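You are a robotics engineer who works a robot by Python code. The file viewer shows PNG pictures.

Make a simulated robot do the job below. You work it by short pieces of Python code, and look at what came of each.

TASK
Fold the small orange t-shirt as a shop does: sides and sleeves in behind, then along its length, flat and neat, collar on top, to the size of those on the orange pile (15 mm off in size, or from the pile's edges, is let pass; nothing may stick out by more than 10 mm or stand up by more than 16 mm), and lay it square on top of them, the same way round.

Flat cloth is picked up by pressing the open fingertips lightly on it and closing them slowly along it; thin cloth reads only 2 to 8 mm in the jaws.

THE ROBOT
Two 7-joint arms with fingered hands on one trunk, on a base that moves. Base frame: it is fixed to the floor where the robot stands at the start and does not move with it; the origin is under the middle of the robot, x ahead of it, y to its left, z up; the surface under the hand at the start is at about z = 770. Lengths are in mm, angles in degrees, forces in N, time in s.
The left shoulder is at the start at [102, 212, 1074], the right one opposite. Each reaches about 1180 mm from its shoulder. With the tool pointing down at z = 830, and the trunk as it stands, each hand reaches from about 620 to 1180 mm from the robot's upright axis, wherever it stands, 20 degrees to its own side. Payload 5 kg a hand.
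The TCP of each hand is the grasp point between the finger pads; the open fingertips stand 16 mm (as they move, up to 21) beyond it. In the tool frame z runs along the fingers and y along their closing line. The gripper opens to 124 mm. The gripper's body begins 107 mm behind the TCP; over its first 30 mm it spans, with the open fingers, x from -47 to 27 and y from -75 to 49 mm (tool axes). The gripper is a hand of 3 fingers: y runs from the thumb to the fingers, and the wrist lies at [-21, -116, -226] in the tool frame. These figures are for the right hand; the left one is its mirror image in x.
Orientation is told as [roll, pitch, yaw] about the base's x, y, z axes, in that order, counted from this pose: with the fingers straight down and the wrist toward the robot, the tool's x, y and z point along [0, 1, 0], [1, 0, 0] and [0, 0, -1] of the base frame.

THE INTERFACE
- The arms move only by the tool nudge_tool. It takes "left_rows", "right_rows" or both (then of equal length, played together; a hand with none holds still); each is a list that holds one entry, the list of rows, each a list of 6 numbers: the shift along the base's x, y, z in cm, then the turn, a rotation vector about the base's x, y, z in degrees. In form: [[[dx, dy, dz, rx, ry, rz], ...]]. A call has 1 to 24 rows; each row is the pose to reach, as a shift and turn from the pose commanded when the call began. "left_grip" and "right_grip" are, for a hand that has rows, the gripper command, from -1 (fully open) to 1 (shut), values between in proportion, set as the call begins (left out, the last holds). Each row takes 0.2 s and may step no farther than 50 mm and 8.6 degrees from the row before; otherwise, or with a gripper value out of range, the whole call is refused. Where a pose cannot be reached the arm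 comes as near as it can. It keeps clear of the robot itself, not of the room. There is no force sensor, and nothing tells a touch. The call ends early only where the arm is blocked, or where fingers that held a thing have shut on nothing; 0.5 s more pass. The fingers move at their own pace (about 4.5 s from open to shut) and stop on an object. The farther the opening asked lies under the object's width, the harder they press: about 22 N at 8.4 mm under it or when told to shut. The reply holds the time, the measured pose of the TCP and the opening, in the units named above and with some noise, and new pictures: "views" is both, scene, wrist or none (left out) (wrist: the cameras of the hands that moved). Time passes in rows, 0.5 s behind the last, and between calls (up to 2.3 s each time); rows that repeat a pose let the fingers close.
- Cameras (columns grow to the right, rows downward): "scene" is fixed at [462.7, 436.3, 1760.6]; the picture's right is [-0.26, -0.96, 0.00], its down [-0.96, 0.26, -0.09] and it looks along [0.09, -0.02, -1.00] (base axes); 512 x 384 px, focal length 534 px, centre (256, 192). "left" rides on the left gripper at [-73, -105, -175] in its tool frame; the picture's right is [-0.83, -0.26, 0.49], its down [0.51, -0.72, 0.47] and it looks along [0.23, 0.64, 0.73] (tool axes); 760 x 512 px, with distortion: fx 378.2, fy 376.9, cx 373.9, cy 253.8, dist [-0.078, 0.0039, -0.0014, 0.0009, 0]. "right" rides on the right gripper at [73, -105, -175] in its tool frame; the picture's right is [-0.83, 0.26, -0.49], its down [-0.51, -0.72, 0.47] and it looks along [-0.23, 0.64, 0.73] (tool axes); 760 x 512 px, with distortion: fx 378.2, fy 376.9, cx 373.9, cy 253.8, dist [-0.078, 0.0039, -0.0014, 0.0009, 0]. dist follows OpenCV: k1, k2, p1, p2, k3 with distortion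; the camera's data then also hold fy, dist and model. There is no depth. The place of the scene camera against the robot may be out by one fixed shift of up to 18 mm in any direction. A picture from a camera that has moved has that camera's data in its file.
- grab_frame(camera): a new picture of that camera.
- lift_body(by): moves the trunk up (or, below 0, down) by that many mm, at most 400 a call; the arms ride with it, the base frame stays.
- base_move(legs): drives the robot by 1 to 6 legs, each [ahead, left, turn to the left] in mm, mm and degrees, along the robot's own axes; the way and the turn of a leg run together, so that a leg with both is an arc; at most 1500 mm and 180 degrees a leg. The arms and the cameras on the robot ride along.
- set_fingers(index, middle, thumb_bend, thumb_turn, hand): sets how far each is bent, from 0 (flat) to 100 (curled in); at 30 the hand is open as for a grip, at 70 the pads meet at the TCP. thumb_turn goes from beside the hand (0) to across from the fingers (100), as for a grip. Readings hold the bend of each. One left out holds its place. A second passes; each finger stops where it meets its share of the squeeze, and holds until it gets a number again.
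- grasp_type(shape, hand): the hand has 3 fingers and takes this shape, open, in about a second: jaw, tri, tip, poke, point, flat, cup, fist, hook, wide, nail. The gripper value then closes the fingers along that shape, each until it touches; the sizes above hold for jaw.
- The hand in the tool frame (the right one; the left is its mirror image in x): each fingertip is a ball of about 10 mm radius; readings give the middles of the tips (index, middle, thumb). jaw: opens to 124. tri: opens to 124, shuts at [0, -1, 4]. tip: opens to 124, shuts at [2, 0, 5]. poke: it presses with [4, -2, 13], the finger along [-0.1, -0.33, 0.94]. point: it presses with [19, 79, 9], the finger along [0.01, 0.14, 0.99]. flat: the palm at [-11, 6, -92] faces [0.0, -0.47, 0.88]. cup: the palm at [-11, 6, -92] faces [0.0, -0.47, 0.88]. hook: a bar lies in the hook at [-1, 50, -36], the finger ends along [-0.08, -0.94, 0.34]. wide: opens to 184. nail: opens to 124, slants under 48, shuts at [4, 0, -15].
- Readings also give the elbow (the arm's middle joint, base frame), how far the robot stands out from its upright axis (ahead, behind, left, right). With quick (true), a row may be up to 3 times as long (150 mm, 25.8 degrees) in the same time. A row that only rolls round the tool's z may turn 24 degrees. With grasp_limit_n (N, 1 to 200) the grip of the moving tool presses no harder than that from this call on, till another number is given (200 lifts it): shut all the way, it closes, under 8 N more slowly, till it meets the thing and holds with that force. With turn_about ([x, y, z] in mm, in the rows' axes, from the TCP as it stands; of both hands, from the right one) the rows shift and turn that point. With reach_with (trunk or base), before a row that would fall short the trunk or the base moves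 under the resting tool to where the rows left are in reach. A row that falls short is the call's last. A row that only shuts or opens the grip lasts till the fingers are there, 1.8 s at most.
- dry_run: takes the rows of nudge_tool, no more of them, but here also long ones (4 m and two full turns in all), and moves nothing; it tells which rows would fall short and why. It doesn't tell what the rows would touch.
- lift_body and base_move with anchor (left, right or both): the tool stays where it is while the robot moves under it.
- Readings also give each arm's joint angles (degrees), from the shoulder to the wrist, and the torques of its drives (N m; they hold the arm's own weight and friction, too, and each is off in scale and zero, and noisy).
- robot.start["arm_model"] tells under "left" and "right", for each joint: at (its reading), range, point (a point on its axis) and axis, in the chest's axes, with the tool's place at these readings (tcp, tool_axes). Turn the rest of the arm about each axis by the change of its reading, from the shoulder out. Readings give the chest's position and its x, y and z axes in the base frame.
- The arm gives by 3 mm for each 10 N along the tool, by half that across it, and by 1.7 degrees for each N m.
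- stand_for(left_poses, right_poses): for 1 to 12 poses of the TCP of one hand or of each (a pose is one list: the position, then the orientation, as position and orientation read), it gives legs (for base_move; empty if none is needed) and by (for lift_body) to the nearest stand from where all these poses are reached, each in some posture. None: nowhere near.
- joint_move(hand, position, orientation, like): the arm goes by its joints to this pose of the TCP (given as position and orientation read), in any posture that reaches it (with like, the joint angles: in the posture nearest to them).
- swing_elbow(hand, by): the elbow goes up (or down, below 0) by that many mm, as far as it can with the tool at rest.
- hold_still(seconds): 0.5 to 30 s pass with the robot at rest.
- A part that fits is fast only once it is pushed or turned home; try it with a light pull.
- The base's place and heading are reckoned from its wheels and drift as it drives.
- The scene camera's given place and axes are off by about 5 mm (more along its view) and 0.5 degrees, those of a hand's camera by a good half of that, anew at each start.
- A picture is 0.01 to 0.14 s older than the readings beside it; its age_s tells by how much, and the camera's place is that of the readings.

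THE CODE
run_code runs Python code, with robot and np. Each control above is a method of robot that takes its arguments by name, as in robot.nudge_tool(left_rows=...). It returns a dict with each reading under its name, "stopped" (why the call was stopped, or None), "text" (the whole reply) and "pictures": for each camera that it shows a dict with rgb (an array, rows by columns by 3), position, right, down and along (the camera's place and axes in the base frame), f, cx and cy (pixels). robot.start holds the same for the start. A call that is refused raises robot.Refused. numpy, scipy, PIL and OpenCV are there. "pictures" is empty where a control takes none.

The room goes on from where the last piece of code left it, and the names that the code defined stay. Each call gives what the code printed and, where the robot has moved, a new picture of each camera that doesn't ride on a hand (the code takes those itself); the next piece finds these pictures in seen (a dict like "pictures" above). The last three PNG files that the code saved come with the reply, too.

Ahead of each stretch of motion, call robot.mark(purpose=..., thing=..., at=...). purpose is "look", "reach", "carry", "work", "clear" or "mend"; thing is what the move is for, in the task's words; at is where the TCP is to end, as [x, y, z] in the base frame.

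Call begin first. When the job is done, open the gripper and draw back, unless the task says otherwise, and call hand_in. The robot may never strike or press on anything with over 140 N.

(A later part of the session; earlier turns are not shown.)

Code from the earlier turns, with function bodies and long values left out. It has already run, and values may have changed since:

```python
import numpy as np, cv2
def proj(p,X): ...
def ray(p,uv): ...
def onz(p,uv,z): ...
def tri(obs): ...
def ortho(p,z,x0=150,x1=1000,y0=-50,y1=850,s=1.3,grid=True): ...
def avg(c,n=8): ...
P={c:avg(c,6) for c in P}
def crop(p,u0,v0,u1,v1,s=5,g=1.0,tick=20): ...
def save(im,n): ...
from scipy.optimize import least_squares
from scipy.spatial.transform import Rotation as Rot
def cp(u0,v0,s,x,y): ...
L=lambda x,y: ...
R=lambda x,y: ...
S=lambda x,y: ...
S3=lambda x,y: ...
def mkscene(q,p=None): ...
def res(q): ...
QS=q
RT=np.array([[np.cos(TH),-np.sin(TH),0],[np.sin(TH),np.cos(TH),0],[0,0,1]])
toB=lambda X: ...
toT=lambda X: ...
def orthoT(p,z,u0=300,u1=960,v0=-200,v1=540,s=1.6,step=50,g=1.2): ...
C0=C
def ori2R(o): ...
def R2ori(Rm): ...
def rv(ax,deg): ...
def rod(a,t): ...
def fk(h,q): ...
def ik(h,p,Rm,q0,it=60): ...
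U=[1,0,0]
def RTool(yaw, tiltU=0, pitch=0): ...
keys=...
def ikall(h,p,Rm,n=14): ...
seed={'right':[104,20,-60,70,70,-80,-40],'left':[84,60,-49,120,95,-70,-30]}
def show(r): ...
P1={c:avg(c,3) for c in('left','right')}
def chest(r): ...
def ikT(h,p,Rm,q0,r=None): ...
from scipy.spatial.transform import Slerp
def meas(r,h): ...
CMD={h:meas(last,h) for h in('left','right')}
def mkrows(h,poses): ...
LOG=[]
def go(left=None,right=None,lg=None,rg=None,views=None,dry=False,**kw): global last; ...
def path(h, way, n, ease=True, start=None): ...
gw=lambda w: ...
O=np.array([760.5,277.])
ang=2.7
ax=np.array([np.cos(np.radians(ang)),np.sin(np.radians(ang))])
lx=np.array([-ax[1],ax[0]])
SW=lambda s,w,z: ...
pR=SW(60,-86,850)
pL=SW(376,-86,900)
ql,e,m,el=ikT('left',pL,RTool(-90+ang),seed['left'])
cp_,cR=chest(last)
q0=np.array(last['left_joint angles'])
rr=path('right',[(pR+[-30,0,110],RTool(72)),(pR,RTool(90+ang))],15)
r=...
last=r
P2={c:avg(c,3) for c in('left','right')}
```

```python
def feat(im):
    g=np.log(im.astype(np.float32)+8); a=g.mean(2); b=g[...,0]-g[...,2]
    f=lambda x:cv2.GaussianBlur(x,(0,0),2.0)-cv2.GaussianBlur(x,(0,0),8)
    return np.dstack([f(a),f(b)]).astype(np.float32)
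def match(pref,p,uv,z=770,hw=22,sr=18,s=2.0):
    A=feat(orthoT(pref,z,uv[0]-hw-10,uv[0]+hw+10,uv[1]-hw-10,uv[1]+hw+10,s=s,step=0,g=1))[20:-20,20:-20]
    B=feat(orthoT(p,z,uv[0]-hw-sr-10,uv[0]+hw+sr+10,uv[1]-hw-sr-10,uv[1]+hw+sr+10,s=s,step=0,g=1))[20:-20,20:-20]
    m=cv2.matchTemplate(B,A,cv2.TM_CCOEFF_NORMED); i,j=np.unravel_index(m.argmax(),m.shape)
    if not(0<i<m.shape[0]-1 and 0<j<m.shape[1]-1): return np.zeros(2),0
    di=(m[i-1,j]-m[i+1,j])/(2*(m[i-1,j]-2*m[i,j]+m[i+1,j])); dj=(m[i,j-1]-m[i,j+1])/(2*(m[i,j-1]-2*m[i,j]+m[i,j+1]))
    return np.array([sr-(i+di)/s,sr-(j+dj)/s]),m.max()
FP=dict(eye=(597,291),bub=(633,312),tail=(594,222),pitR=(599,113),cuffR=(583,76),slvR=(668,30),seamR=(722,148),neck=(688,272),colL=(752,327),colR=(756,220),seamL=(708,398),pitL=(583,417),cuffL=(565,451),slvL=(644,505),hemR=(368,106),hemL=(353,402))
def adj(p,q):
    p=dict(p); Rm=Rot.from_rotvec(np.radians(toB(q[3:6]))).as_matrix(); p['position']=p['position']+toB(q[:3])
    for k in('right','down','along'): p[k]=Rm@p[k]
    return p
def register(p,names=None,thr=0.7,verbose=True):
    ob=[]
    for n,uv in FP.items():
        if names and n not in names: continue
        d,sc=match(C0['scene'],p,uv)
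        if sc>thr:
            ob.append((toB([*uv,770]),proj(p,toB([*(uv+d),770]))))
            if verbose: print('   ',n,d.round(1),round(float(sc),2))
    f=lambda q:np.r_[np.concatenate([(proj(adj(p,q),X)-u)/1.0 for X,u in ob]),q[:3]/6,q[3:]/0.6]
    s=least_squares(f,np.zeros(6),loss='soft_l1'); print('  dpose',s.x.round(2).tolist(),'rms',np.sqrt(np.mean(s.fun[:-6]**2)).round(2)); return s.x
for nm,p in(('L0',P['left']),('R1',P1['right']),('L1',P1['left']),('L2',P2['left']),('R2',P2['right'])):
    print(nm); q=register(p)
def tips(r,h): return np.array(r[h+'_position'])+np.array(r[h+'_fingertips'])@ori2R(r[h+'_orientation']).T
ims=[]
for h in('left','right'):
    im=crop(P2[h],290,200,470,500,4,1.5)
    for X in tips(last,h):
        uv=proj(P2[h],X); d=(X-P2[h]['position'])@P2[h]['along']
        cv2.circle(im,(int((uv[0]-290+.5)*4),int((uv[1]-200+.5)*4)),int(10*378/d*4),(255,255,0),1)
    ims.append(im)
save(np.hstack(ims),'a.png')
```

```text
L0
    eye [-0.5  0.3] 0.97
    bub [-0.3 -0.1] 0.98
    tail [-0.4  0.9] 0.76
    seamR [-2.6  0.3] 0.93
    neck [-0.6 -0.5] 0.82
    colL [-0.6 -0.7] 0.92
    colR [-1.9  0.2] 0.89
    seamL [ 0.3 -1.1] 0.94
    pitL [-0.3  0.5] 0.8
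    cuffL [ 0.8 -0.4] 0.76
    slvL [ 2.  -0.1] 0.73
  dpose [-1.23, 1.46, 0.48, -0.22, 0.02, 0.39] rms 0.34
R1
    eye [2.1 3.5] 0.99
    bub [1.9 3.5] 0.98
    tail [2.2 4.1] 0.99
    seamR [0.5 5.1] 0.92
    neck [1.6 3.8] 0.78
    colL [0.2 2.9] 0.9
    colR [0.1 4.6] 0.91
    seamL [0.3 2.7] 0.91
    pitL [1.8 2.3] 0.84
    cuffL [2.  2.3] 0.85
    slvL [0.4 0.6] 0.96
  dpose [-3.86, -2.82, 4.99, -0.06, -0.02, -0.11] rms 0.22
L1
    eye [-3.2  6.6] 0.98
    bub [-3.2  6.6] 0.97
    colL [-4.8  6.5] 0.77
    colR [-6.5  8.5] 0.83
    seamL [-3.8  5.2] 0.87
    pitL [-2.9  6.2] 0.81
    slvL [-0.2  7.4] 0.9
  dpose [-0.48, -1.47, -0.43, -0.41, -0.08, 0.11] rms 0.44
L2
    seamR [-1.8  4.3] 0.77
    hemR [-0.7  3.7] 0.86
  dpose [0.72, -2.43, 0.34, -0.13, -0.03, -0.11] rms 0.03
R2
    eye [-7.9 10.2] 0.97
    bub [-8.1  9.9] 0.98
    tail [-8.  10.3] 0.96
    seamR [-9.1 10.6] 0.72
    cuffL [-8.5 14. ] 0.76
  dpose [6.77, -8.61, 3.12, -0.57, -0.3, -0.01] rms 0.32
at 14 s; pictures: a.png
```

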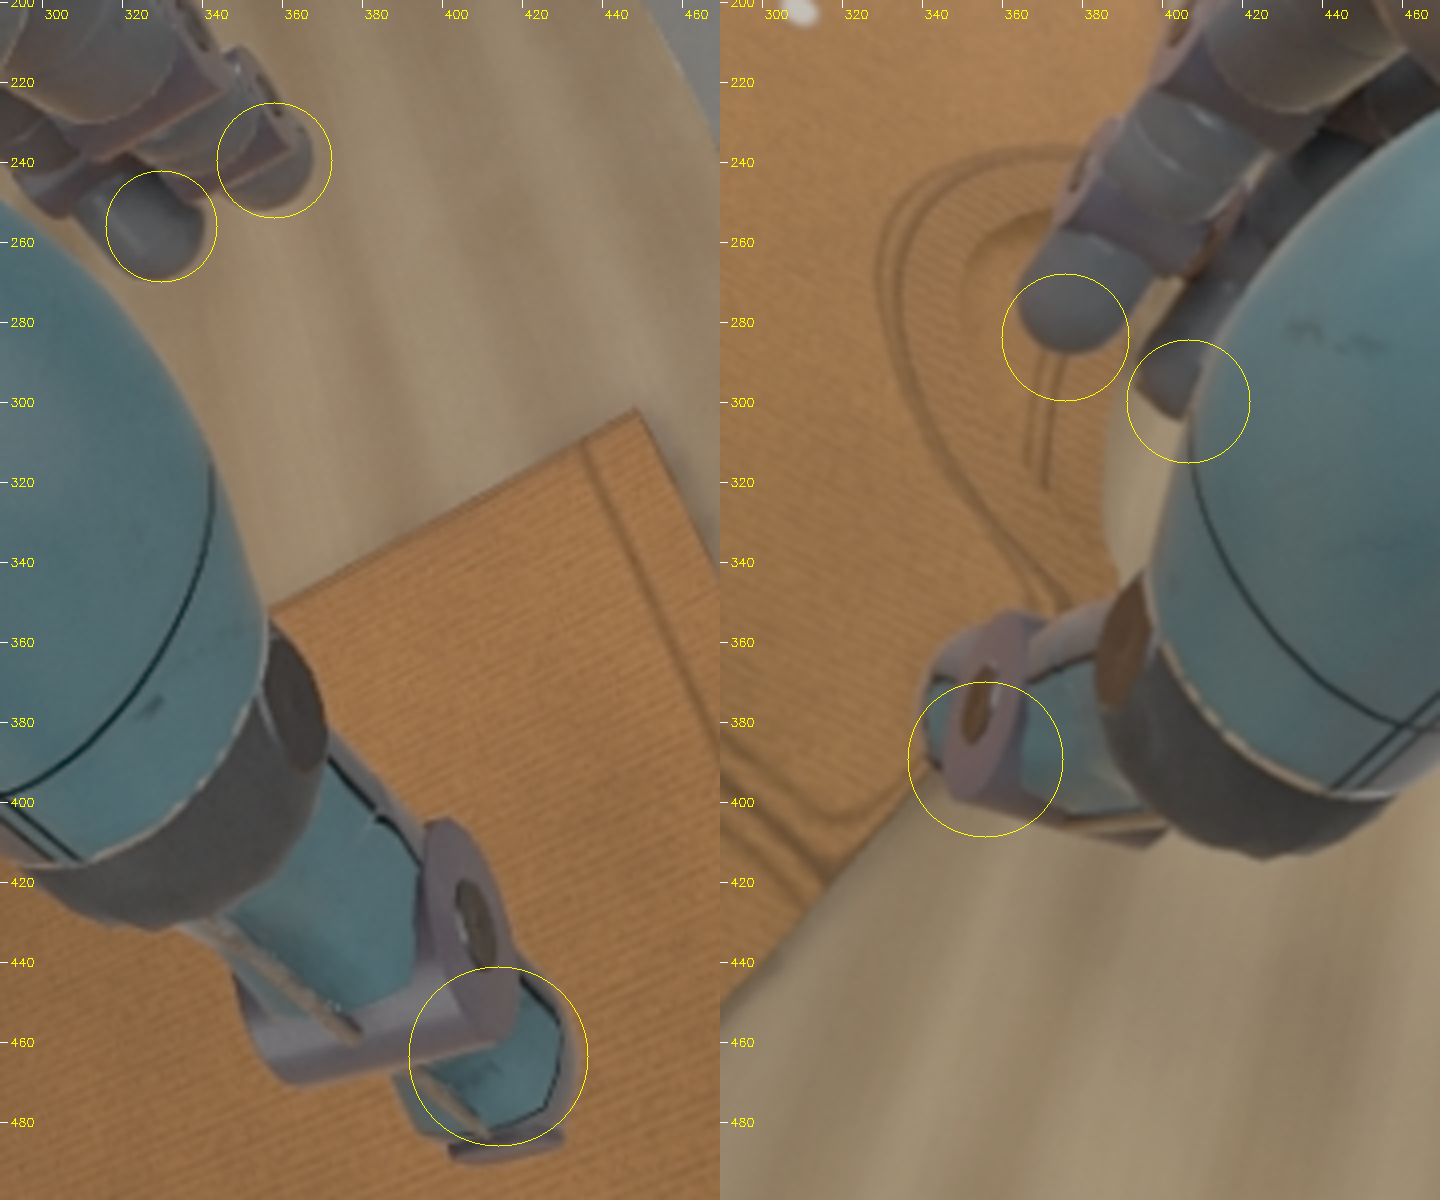

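```python
seenpx={'right':(0,(377,274)),'left':(0,(355.5,239))}
MOUNT={}
for h in('left','right'):
    q=register(P2[h],thr=0.6,verbose=False); pa=adj(P2[h],q); i,uv=seenpx[h]
    X=tips(last,h)[i]; d=np.linalg.norm(X-P2[h]['position'])
    Xt=pa['position']+ray(pa,uv)*d
    print(h,'tip true - told',toT(Xt-X).round(1))
    dm=X-(P2[h]['position']+ray(P2[h],uv)*d); MOUNT[h]=ori2R(last[h+'_orientation']).T@dm; print(' mount shift tool',MOUNT[h])
T=[robot.grab_frame(camera='left') for i in range(2)]
print(T[0].keys())
print(last['left_joint torques'],last['right_joint torques'])
```

```text
dpose [0.72, -2.43, 0.34, -0.13, -0.03, -0.11] rms 0.03
left tip true - told [ 1.8 -3.6  1.9]
 mount shift tool [-1.2 -0.7  1.1]
  dpose [8.26, -9.37, 0.82, -0.19, -0.14, 0.19] rms 0.63
right tip true - told [ 5.5 -5.   3.3]
 mount shift tool [-2.5 -4.9  2.9]
dict_keys(['stopped', 'text', 'taken', 'pictures'])
[31.41, 8.23, 13.57, 3.96, 0.67, 0.2, 0.02] [50.34, 0.95, 16.7, 9.19, 0.45, 0.78, 0.17]
at 14 s; pictures: none, as the robot has not moved
```

```python
O=np.array([759.5,274.]); ang=2.86
ax=np.array([np.cos(np.radians(ang)),np.sin(np.radians(ang))]); lx=np.array([-ax[1],ax[0]])
OFF={'left':np.array([-2,3.6,0]),'right':np.array([-5.5,5,0])}
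RR=RTool(90+ang); RL=RTool(-90+ang)
gR=SW(60,-86,787)+OFF['right']; gL=SW(376,-86,787)+OFF['left']
robot.mark(purpose='reach',thing='small orange t-shirt, right fold line',at=list(toB(gR)))
r=go(left=path('left',[(gL,RL)],12),right=path('right',[(gR,RR)],12),lg=gw(46))
def tq(r):
    for h in('left','right'): print(' ',h,r[h+'_joint torques'],r[h+'_bend'],r[h+'_fingertips'])
tq(r)
P3={c:avg(c,2) for c in('left','right')}
save(P3['left']['rgb'],'a.png'); save(P3['right']['rgb'],'b.png')
for h in P3:
    q=register(P3[h],thr=0.6); pa=adj(P3[h],q)
    X=tips(last,h)[0]; Xc=X-ori2R(last[h+'_orientation'])@MOUNT[h]; uv=proj(P3[h],Xc)
    Xt=pa['position']+ray(pa,uv)*np.linalg.norm(Xc-P3[h]['position']); print(h,uv,toT(Xt-X).round(1))
```

```text
left T [385.9 173.4 786.9] ori [-0.1, 0.2, -72.7] w 46.0 q [ 79.  49. -71. 117.  86. -62. -42.] elb [ 101.  615. 1024.]
right T [697.1 190.5 787.8] ori [-0.5, 0.0, 106.9] w 46.3 q [ 88.  22. -64.  69.  85. -64. -46.] elb [ 423. -252. 1015.]
t 16.4 stopped None
  left [30.85, 9.74, 13.09, 6.8, 0.54, 0.02, 0.11] [55.0, 55.0, 55.0, 100.0] [[-7.8, 32.8, 5.0], [14.6, 33.2, 4.9], [0.0, -34.8, 3.2]]
  right [48.87, 1.17, 15.1, 11.06, 0.32, 0.85, 0.13] [55.0, 55.0, 55.0, 100.0] [[7.8, 32.2, 5.3], [-15.2, 33.4, 5.1], [0.5, -34.7, 3.6]]
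Traceback (most recent call last):
  File "code15", line 15, in <module>
    q=register(P3[h],thr=0.6); pa=adj(P3[h],q)
  File "code13", line 27, in register
    s=least_squares(f,np.zeros(6),loss='soft_l1'); print('  dpose',s.x.round(2).tolist(),'rms',np.sqrt(np.mean(s.fun[:-6]**2)).round(2)); return s.x
  File "code13", line 26, in <lambda>
    f=lambda q:np.r_[np.concatenate([(proj(adj(p,q),X)-u)/1.0 for X,u in ob]),q[:3]/6,q[3:]/0.6]
                     ~~~~~~~~~~~~~~^^^^^^^^^^^^^^^^^^^^^^^^^^^^^^^^^^^^^^^^^^
ValueError: need at least one array to concatenate
at 16 s; pictures: scene, a.png, b.png
```

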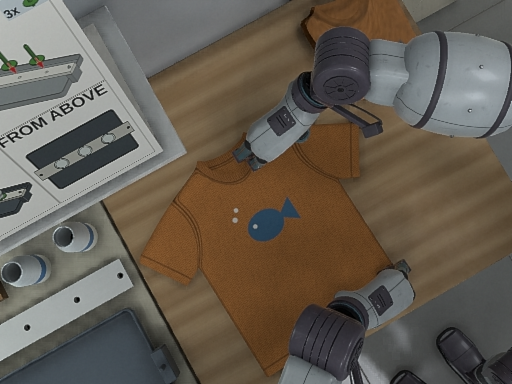

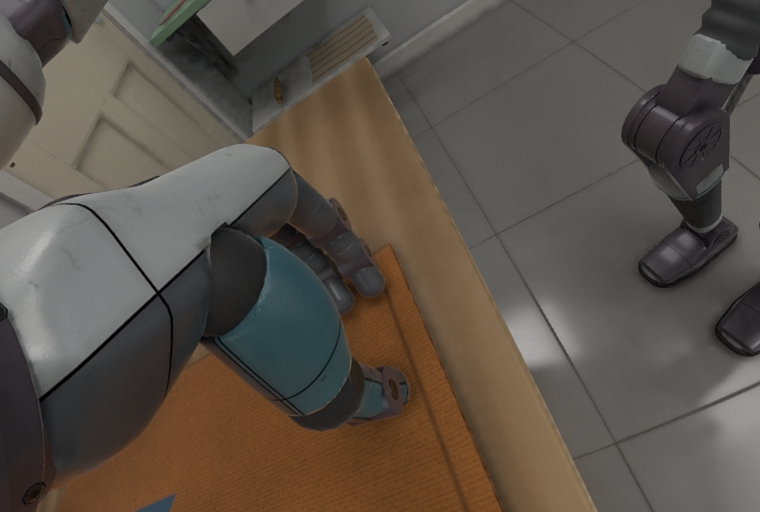

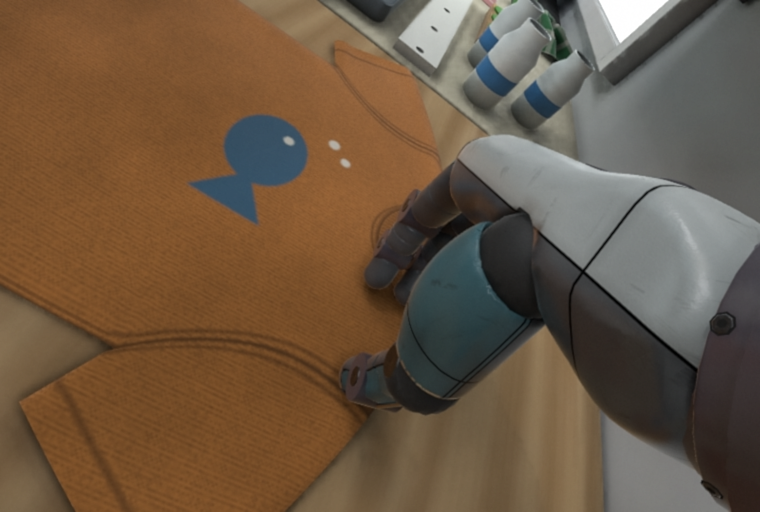

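```python
def force(r,r0,h):
    cp_,cR=chest(r); x,Rx,pp,axs=fk(h,r[h+'_joint angles'])
    J=np.cross(axs,(x-pp)/1000); dt=np.array(r[h+'_joint torques'])-np.array(r0[h+'_joint torques'])
    w=np.array([1,1,1,1.5,4,4,4.])
    F=np.linalg.lstsq(J*w[:,None],-dt*w,rcond=None)[0]
    return toT(cR@F).round(1),dt.round(2)
r0=last
r=go(left=[(gL+[0,0,-3],RL),(gL+[0,0,-6],RL)],right=[(gR+[0,0,-3],RR),(gR+[0,0,-6],RR)])
tq(r)
for h in('left','right'): print(h,force(r,r0,h))
```

```text
left T [386.1 173.1 785.8] ori [0.1, 0.0, -72.7] w 46.0 q [ 79.  49. -71. 117.  86. -61. -42.] elb [ 101.  614. 1023.]
right T [697.3 190.5 784.1] ori [-0.5, 0.0, 107.0] w 46.3 q [ 88.  22. -64.  68.  85. -64. -47.] elb [ 423. -251. 1014.]
t 16.9 stopped None
  left [25.74, 9.48, 8.6, 4.11, -0.29, -0.61, -0.1] [55.0, 55.0, 55.0, 100.0] [[-7.8, 32.8, 5.0], [14.9, 31.7, 4.8], [0.0, -34.8, 3.2]]
  right [46.49, -0.05, 14.87, 10.28, 0.28, 0.54, 0.14] [55.0, 55.0, 55.0, 100.0] [[7.8, 32.2, 5.3], [-15.2, 33.4, 5.1], [0.5, -34.7, 3.6]]
left (array([-0.5,  1.3, 11.5]), array([-5.1, -0.3, -4.5, -2.7, -0.8, -0.6, -0.2]))
right (array([ 0.7, -0.5,  2.5]), array([-2.4, -1.2, -0.2, -0.8, -0. , -0.3,  0. ]))
at 17 s; pictures: scene
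```

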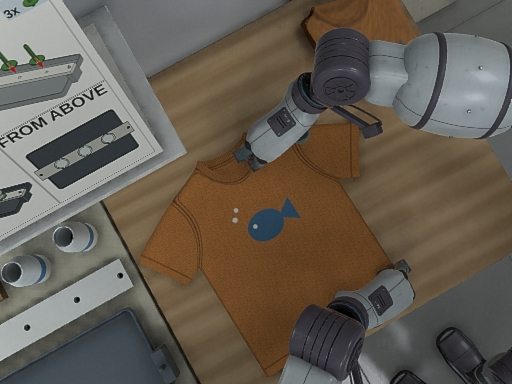

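```python
def wrench(r,r0,h):
    cp_,cR=chest(r); x,Rx,pp,axs=fk(h,r[h+'_joint angles'])
    J=np.hstack([np.cross(axs,(x-pp)/1000),axs]); dt=np.array(r[h+'_joint torques'])-np.array(r0[h+'_joint torques'])
    w=np.array([1,1,1,1.5,4,4,4.])
    F=np.linalg.lstsq(J*w[:,None],-dt*w,rcond=None)[0]
    return 'F',toT(cR@F[:3]).round(1).tolist(),'Mtool',(Rx.T@F[3:]).round(2).tolist()
for h in('left','right'): print(h,wrench(last,r0,h))
lev=rv([1,0,0],-1.2)
robot.mark(purpose='work',thing='small orange t-shirt, pinch the right fold line',at=list(toB(gR+[0,0,-8])))
n=11
r=go(left=[(gL+[0,0,-5.5],RL@lev)]*n,right=[(gR+[0,0,-8],RR@lev)]*n,lg=1,rg=1,views='wrist'); tq(r)
for h in('left','right'): print(h,wrench(r,r0,h)); save(r['pictures'][h]['rgb'],h+'.png')
```

```text
left ('F', [-2.0, 1.8, 11.6], 'Mtool', [-0.1, 0.39, -0.31])
right ('F', [-2.4, -2.4, 3.0], 'Mtool', [-0.34, -0.8, 0.45])
left T [386.1 172.2 785.8] ori [0.2, -1.1, -72.7] w 0.0 q [ 78.  50. -70. 117.  87. -60. -43.] elb [  97.  615. 1022.]
right T [697.  190.2 783.4] ori [-0.4, -1.2, 107.0] w 3.4 q [ 88.  22. -64.  68.  86. -63. -48.] elb [ 422. -254. 1014.]
t 19.6 stopped None
  left [26.59, 9.38, 8.98, 5.49, 0.37, -0.73, 0.08] [69.0, 72.0, 70.0, 100.0] [[-6.8, 3.9, 4.8], [17.1, 3.4, 3.8], [2.0, -13.5, 4.3]]
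  right [44.0, 2.03, 13.07, 8.95, 0.15, 0.75, 0.11] [72.0, 72.0, 62.0, 100.0] [[10.1, -2.2, 3.2], [-15.0, 0.2, 3.0], [0.7, -21.2, 3.2]]
left ('F', [0.1, 1.6, 8.2], 'Mtool', [-0.05, 0.42, -0.27])
right ('F', [-1.9, -0.0, 6.7], 'Mtool', [0.65, -0.52, 0.2])
at 20 s; pictures: scene, left.png, right.png
```

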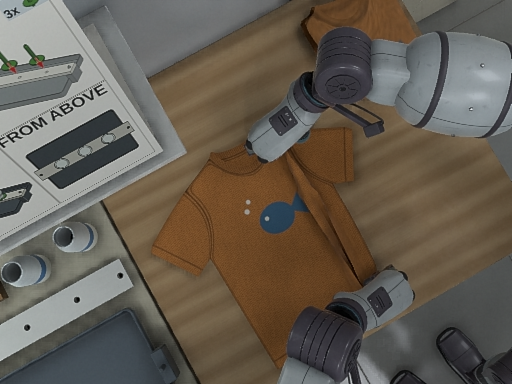

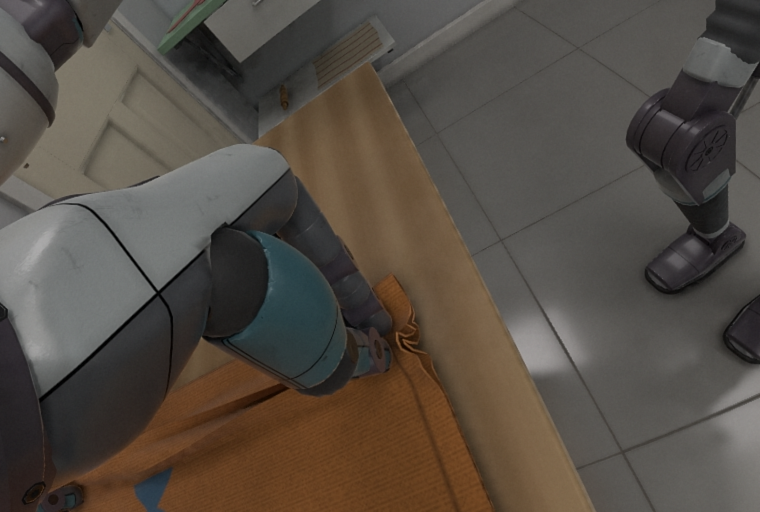

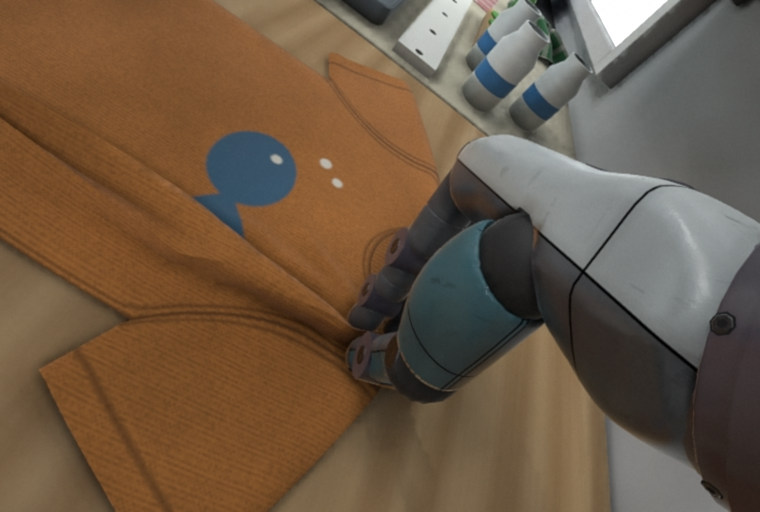

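```python
P4={c:avg(c,3) for c in('left','right','scene')}
SC=lambda p:mkscene(QS,p)
save(crop(P4['left'],300,240,480,440,6,1.6),'a.png'); save(crop(P4['right'],230,220,430,420,6,1.6),'b.png')
save(orthoT(SC(P4['scene']),770,320,800,0,520,s=2.2),'c.png')
```

```text
at 20 s; pictures: a.png, b.png, c.png
```

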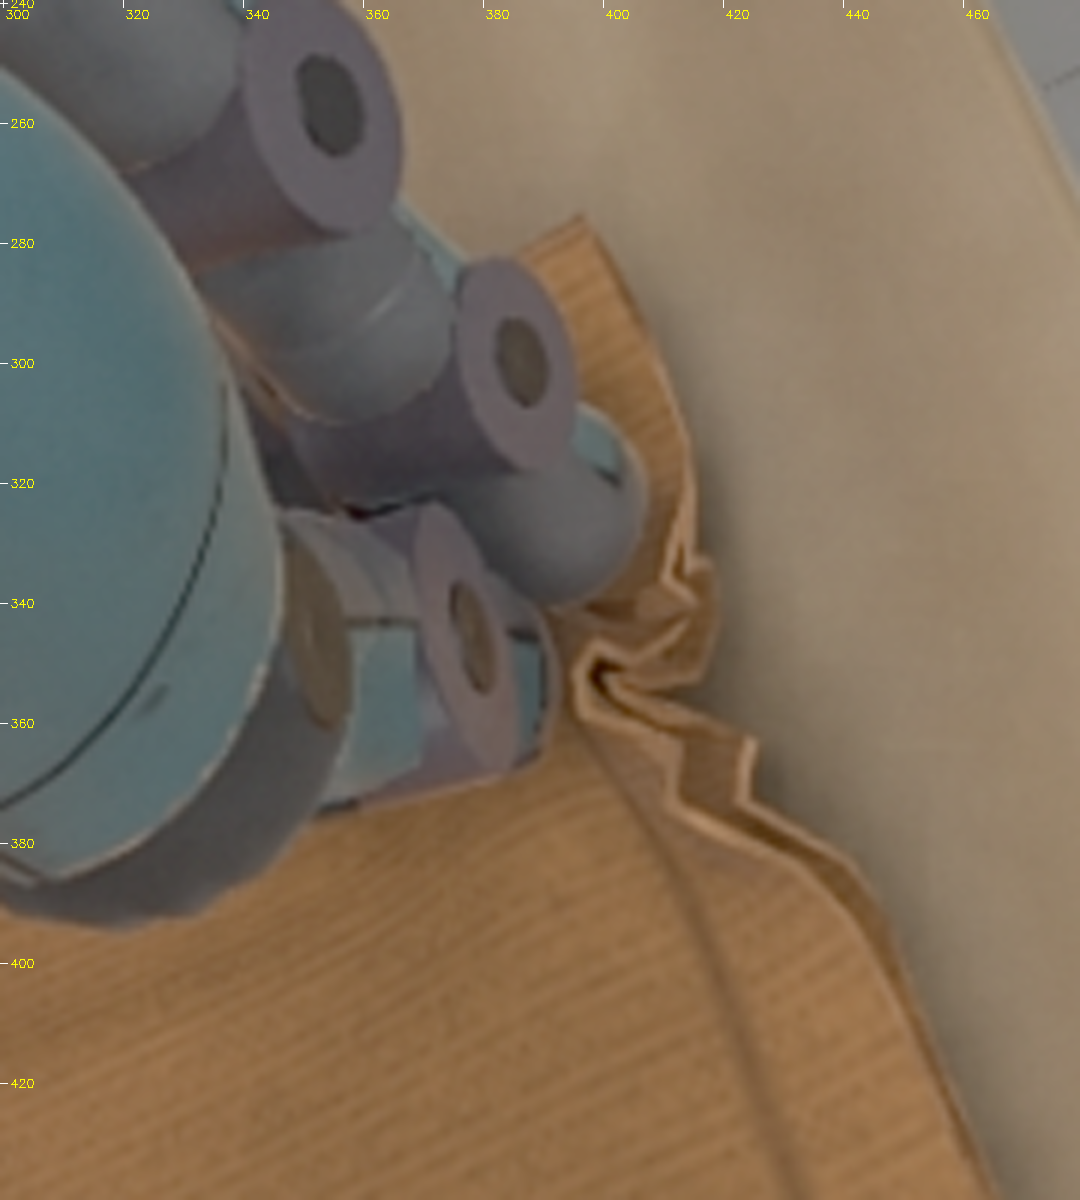

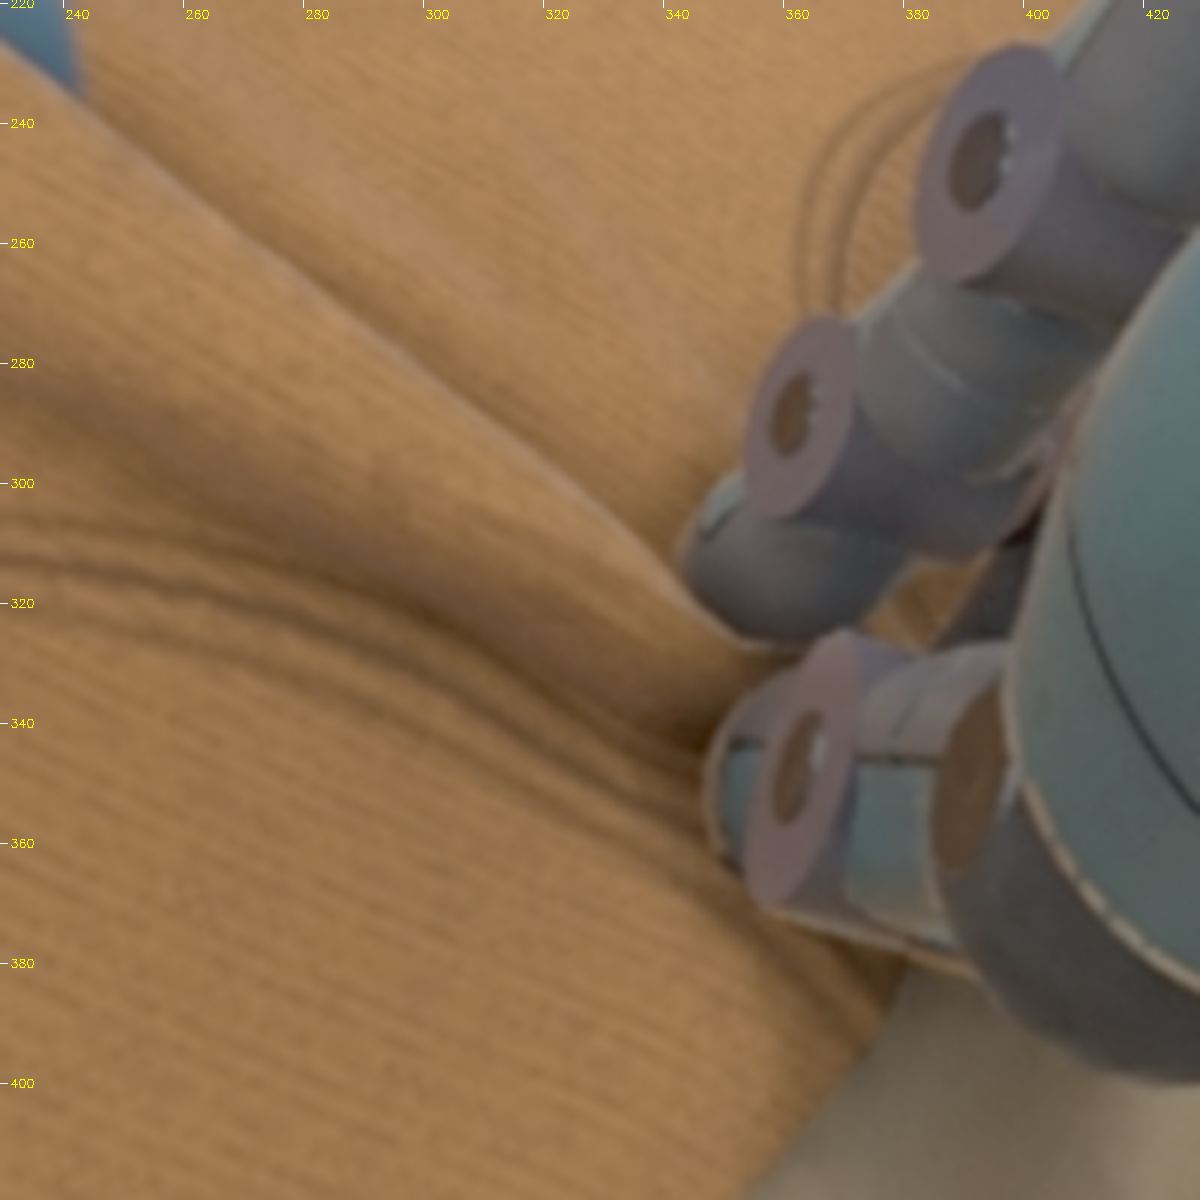

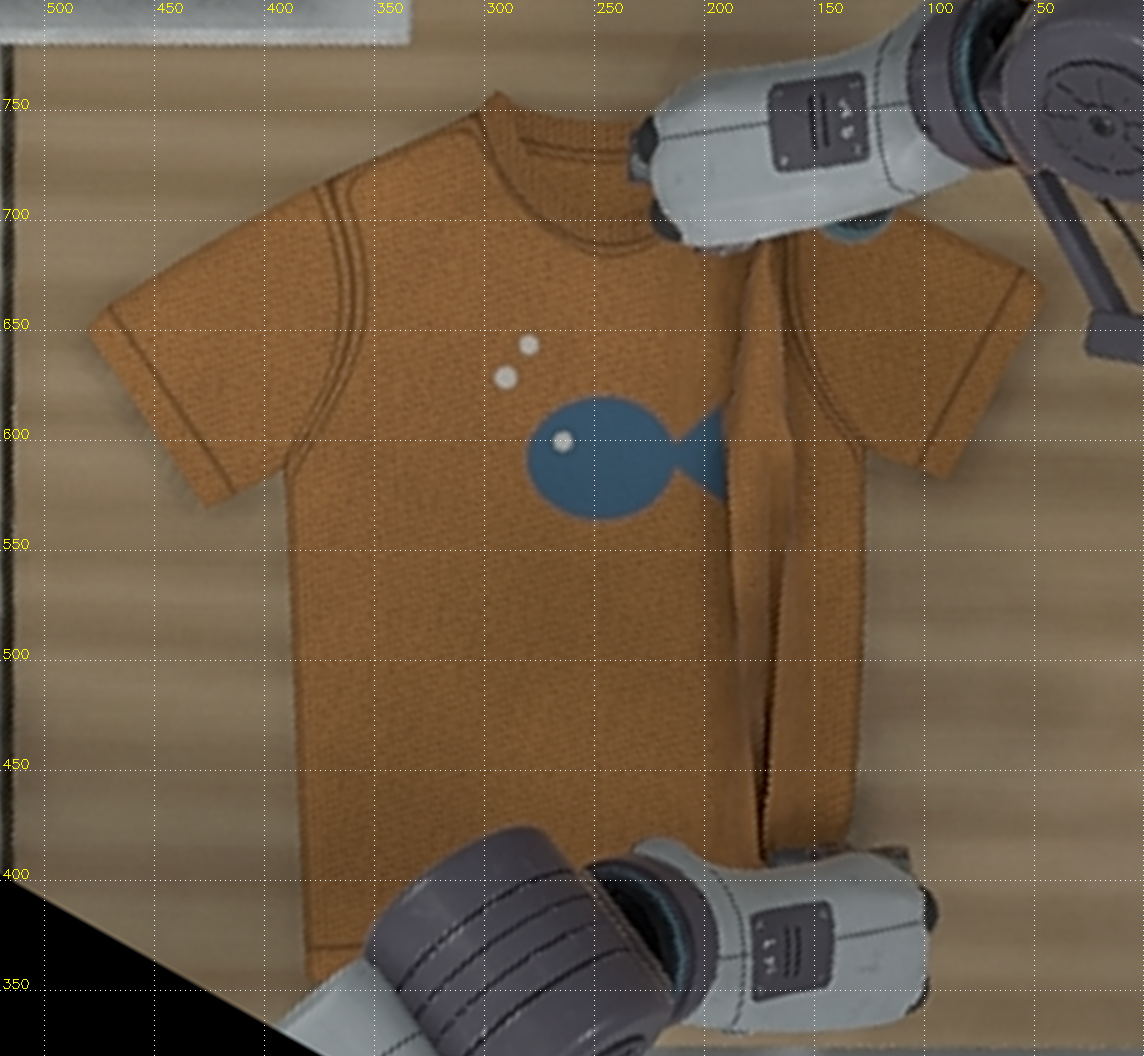

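```python
bL=CMD['left']; bR=CMD['right']
def both(way,n,ease=True):
    # way: list of (du,dv,z,tilt,spread)
    Lw=[(np.array([bL[0][0]+du-sp/2,bL[0][1]+dv,z+1.5]),rv(U,t)@bL[1]) for du,dv,z,t,sp in way]
    Rw=[(np.array([bR[0][0]+du+sp/2,bR[0][1]+dv,z]),rv(U,t)@bR[1]) for du,dv,z,t,sp in way]
    return dict(left=path('left',Lw,n,ease),right=path('right',Rw,n,ease))
mv=both([(0,8,815,2,2),(-4,32,890,10,3),(-8,45,960,18,3)],14)
print(go(**mv,dry=True))
robot.mark(purpose='work',thing='small orange t-shirt, fold the right side and sleeve in behind',at=list(toB(mv['right'][-1][0])))
r=go(**mv,views='wrist'); tq(r)
for h in('left','right'): save(crop(r['pictures'][h],0,0,760,512,2,1.3,50),h+'.png')
```

```text
every row is in reach
left fingertips at the last pose, as now bent (base frame): [[297.0, 304.0, 959.0], [326.0, 308.0, 957.0], [309.0, 317.0, 961.0]]
right fingertips at the last pose, as now bent (base frame): [[599.0, 396.0, 957.0], [625.0, 405.0, 959.0], [614.0, 384.0, 953.0]]
left T [377.  218.  961.4] ori [1.2, 16.8, -72.3] w 0.0 q [ 98.  49. -68. 126.  90. -84. -26.] elb [ 152.  626. 1123.]
right T [691.3 235.5 960.6] ori [-1.2, -19.2, 107.3] w 0.0 q [ 90.  24. -53.  77.  95. -62. -45.] elb [ 430. -269. 1036.]
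t 23.3 stopped None
  left [33.26, 5.59, 13.64, 2.01, 0.3, -0.25, 0.08] [70.0, 70.0, 71.0, 100.0] [[-10.8, 5.3, 5.3], [17.0, 5.8, 6.2], [3.6, -7.5, 1.1]]
  right [49.22, 0.89, 16.96, 10.15, 0.66, 1.06, 0.21] [71.0, 73.0, 64.0, 100.0] [[11.8, -1.3, 3.4], [-15.9, -2.6, 3.4], [1.3, -18.0, 3.3]]
at 23 s; pictures: scene, left.png, right.png
```

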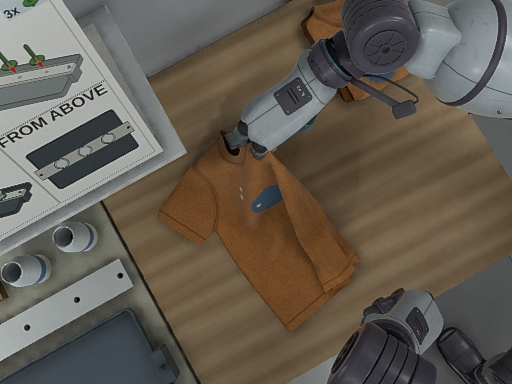

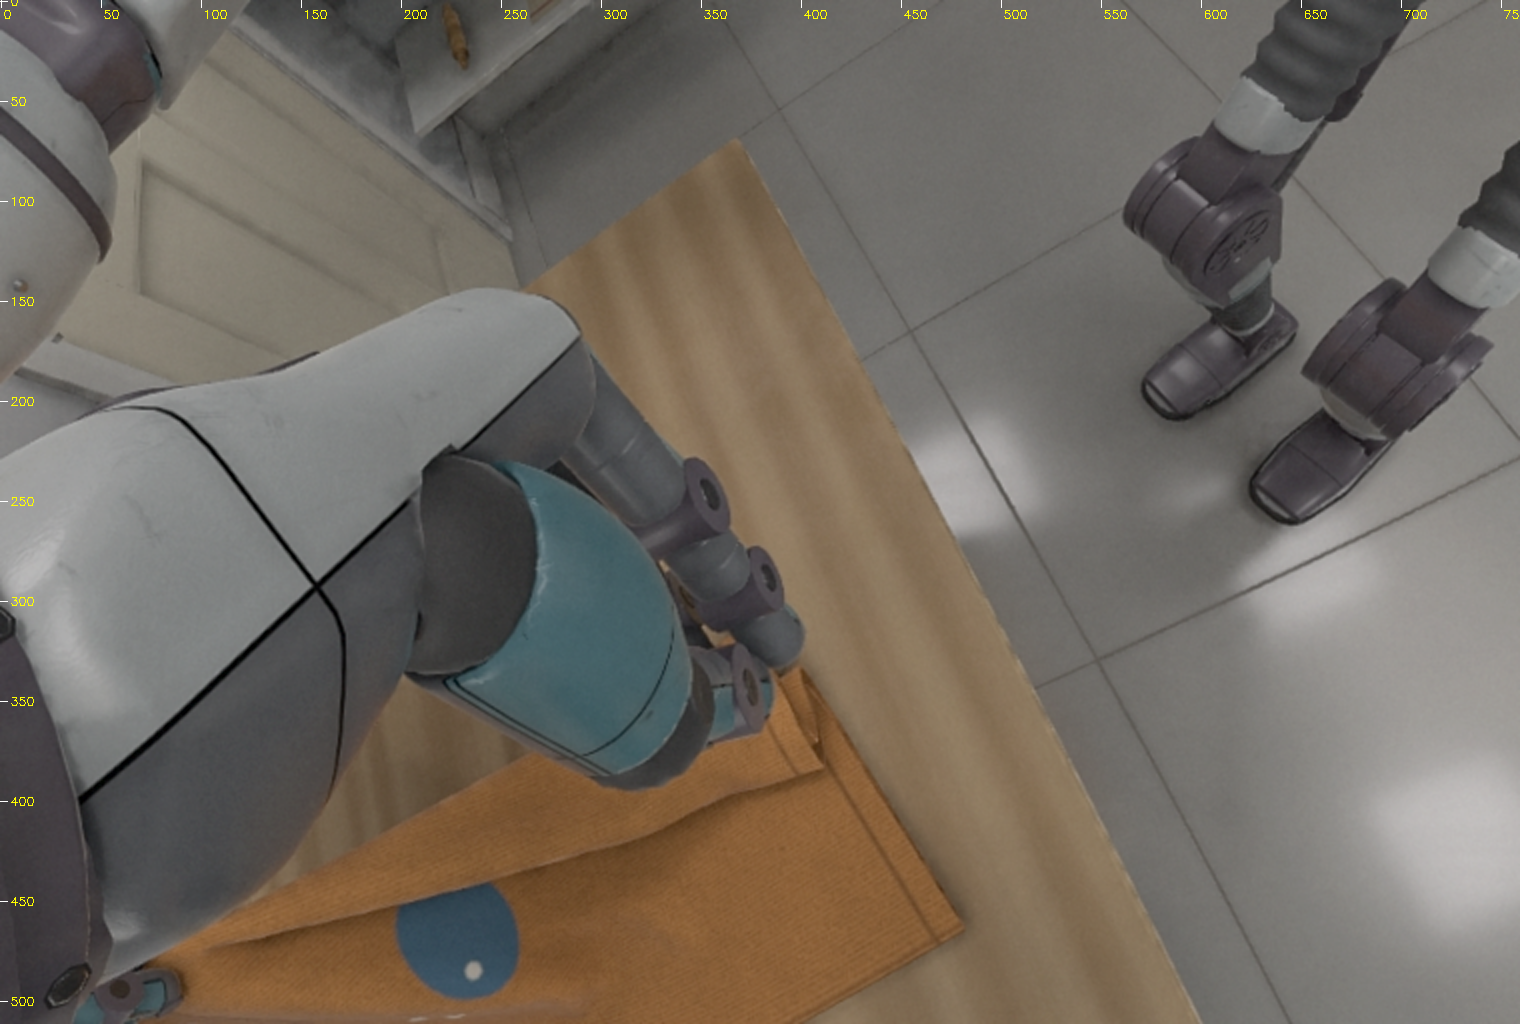

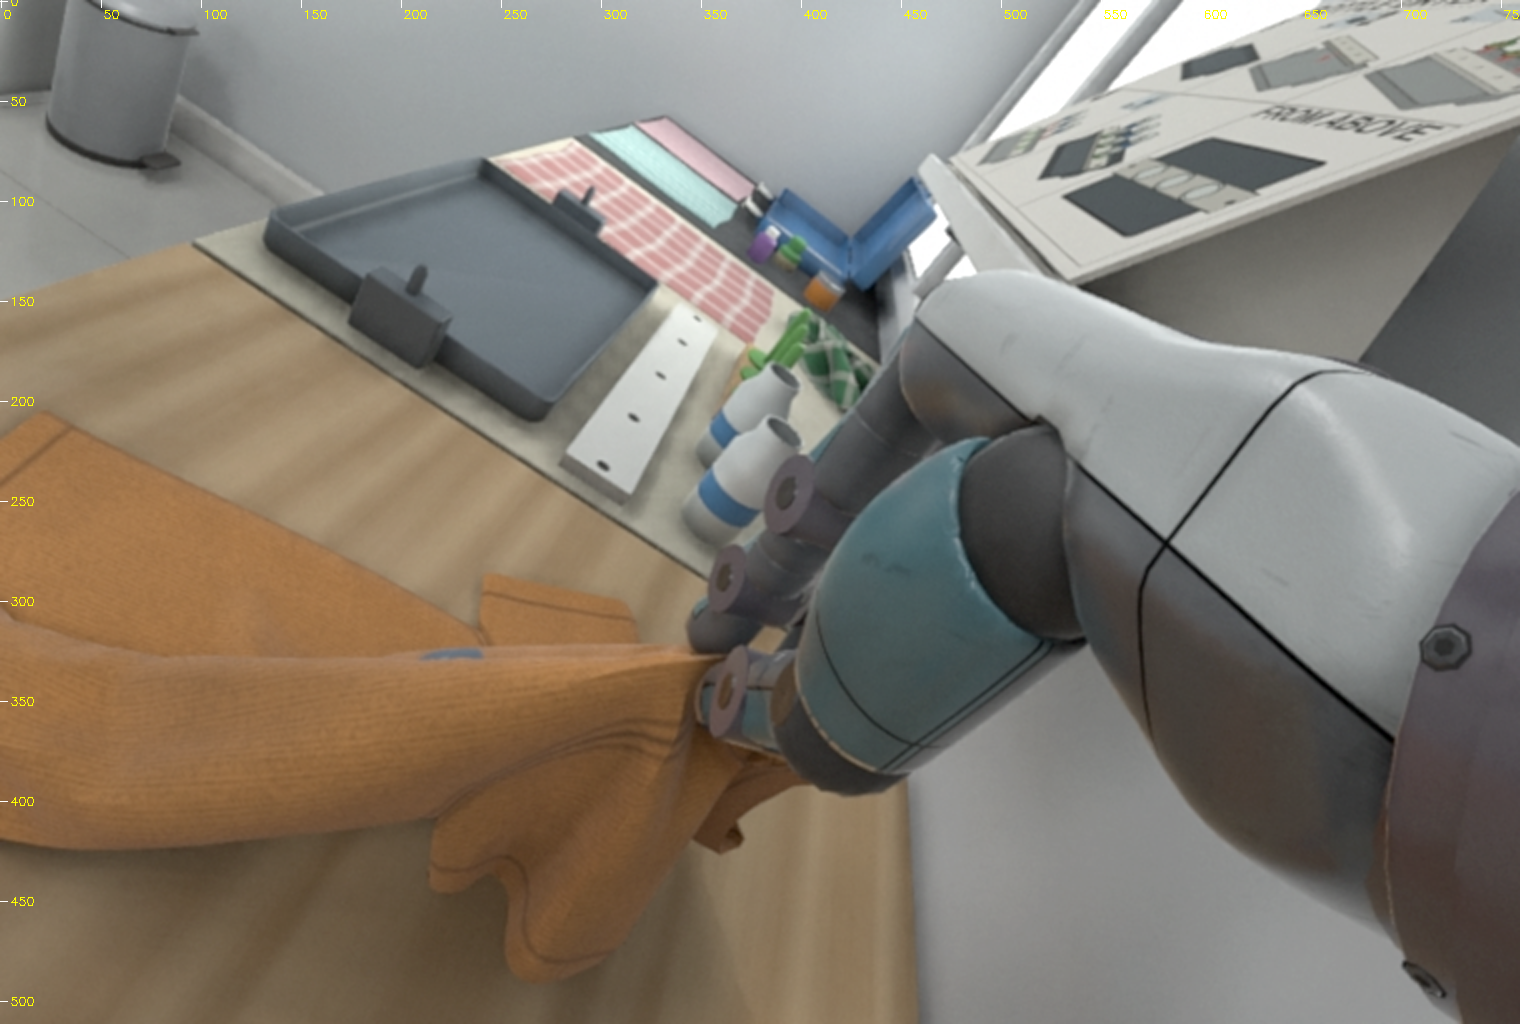

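```python
def fixcam(p,h):
    p=dict(p); p['position']=p['position']+ori2R(last[h+'_orientation'])@MOUNT[h]; return p
def snap(n=3):
    D={c:avg(c,n) for c in('left','right','scene')}
    D['scene']=SC(D['scene'])
    for h in('left','right'): D[h]=fixcam(D[h],h)
    return D
D=snap()
save(orthoT(D['scene'],770,320,820,50,520,s=2.2),'a.png')
save(crop(D['left'],260,280,520,512,5,1.6),'b.png')
save(crop(D['right'],180,280,440,512,5,1.5),'c.png')
```

```text
at 24 s; pictures: a.png, b.png, c.png
```

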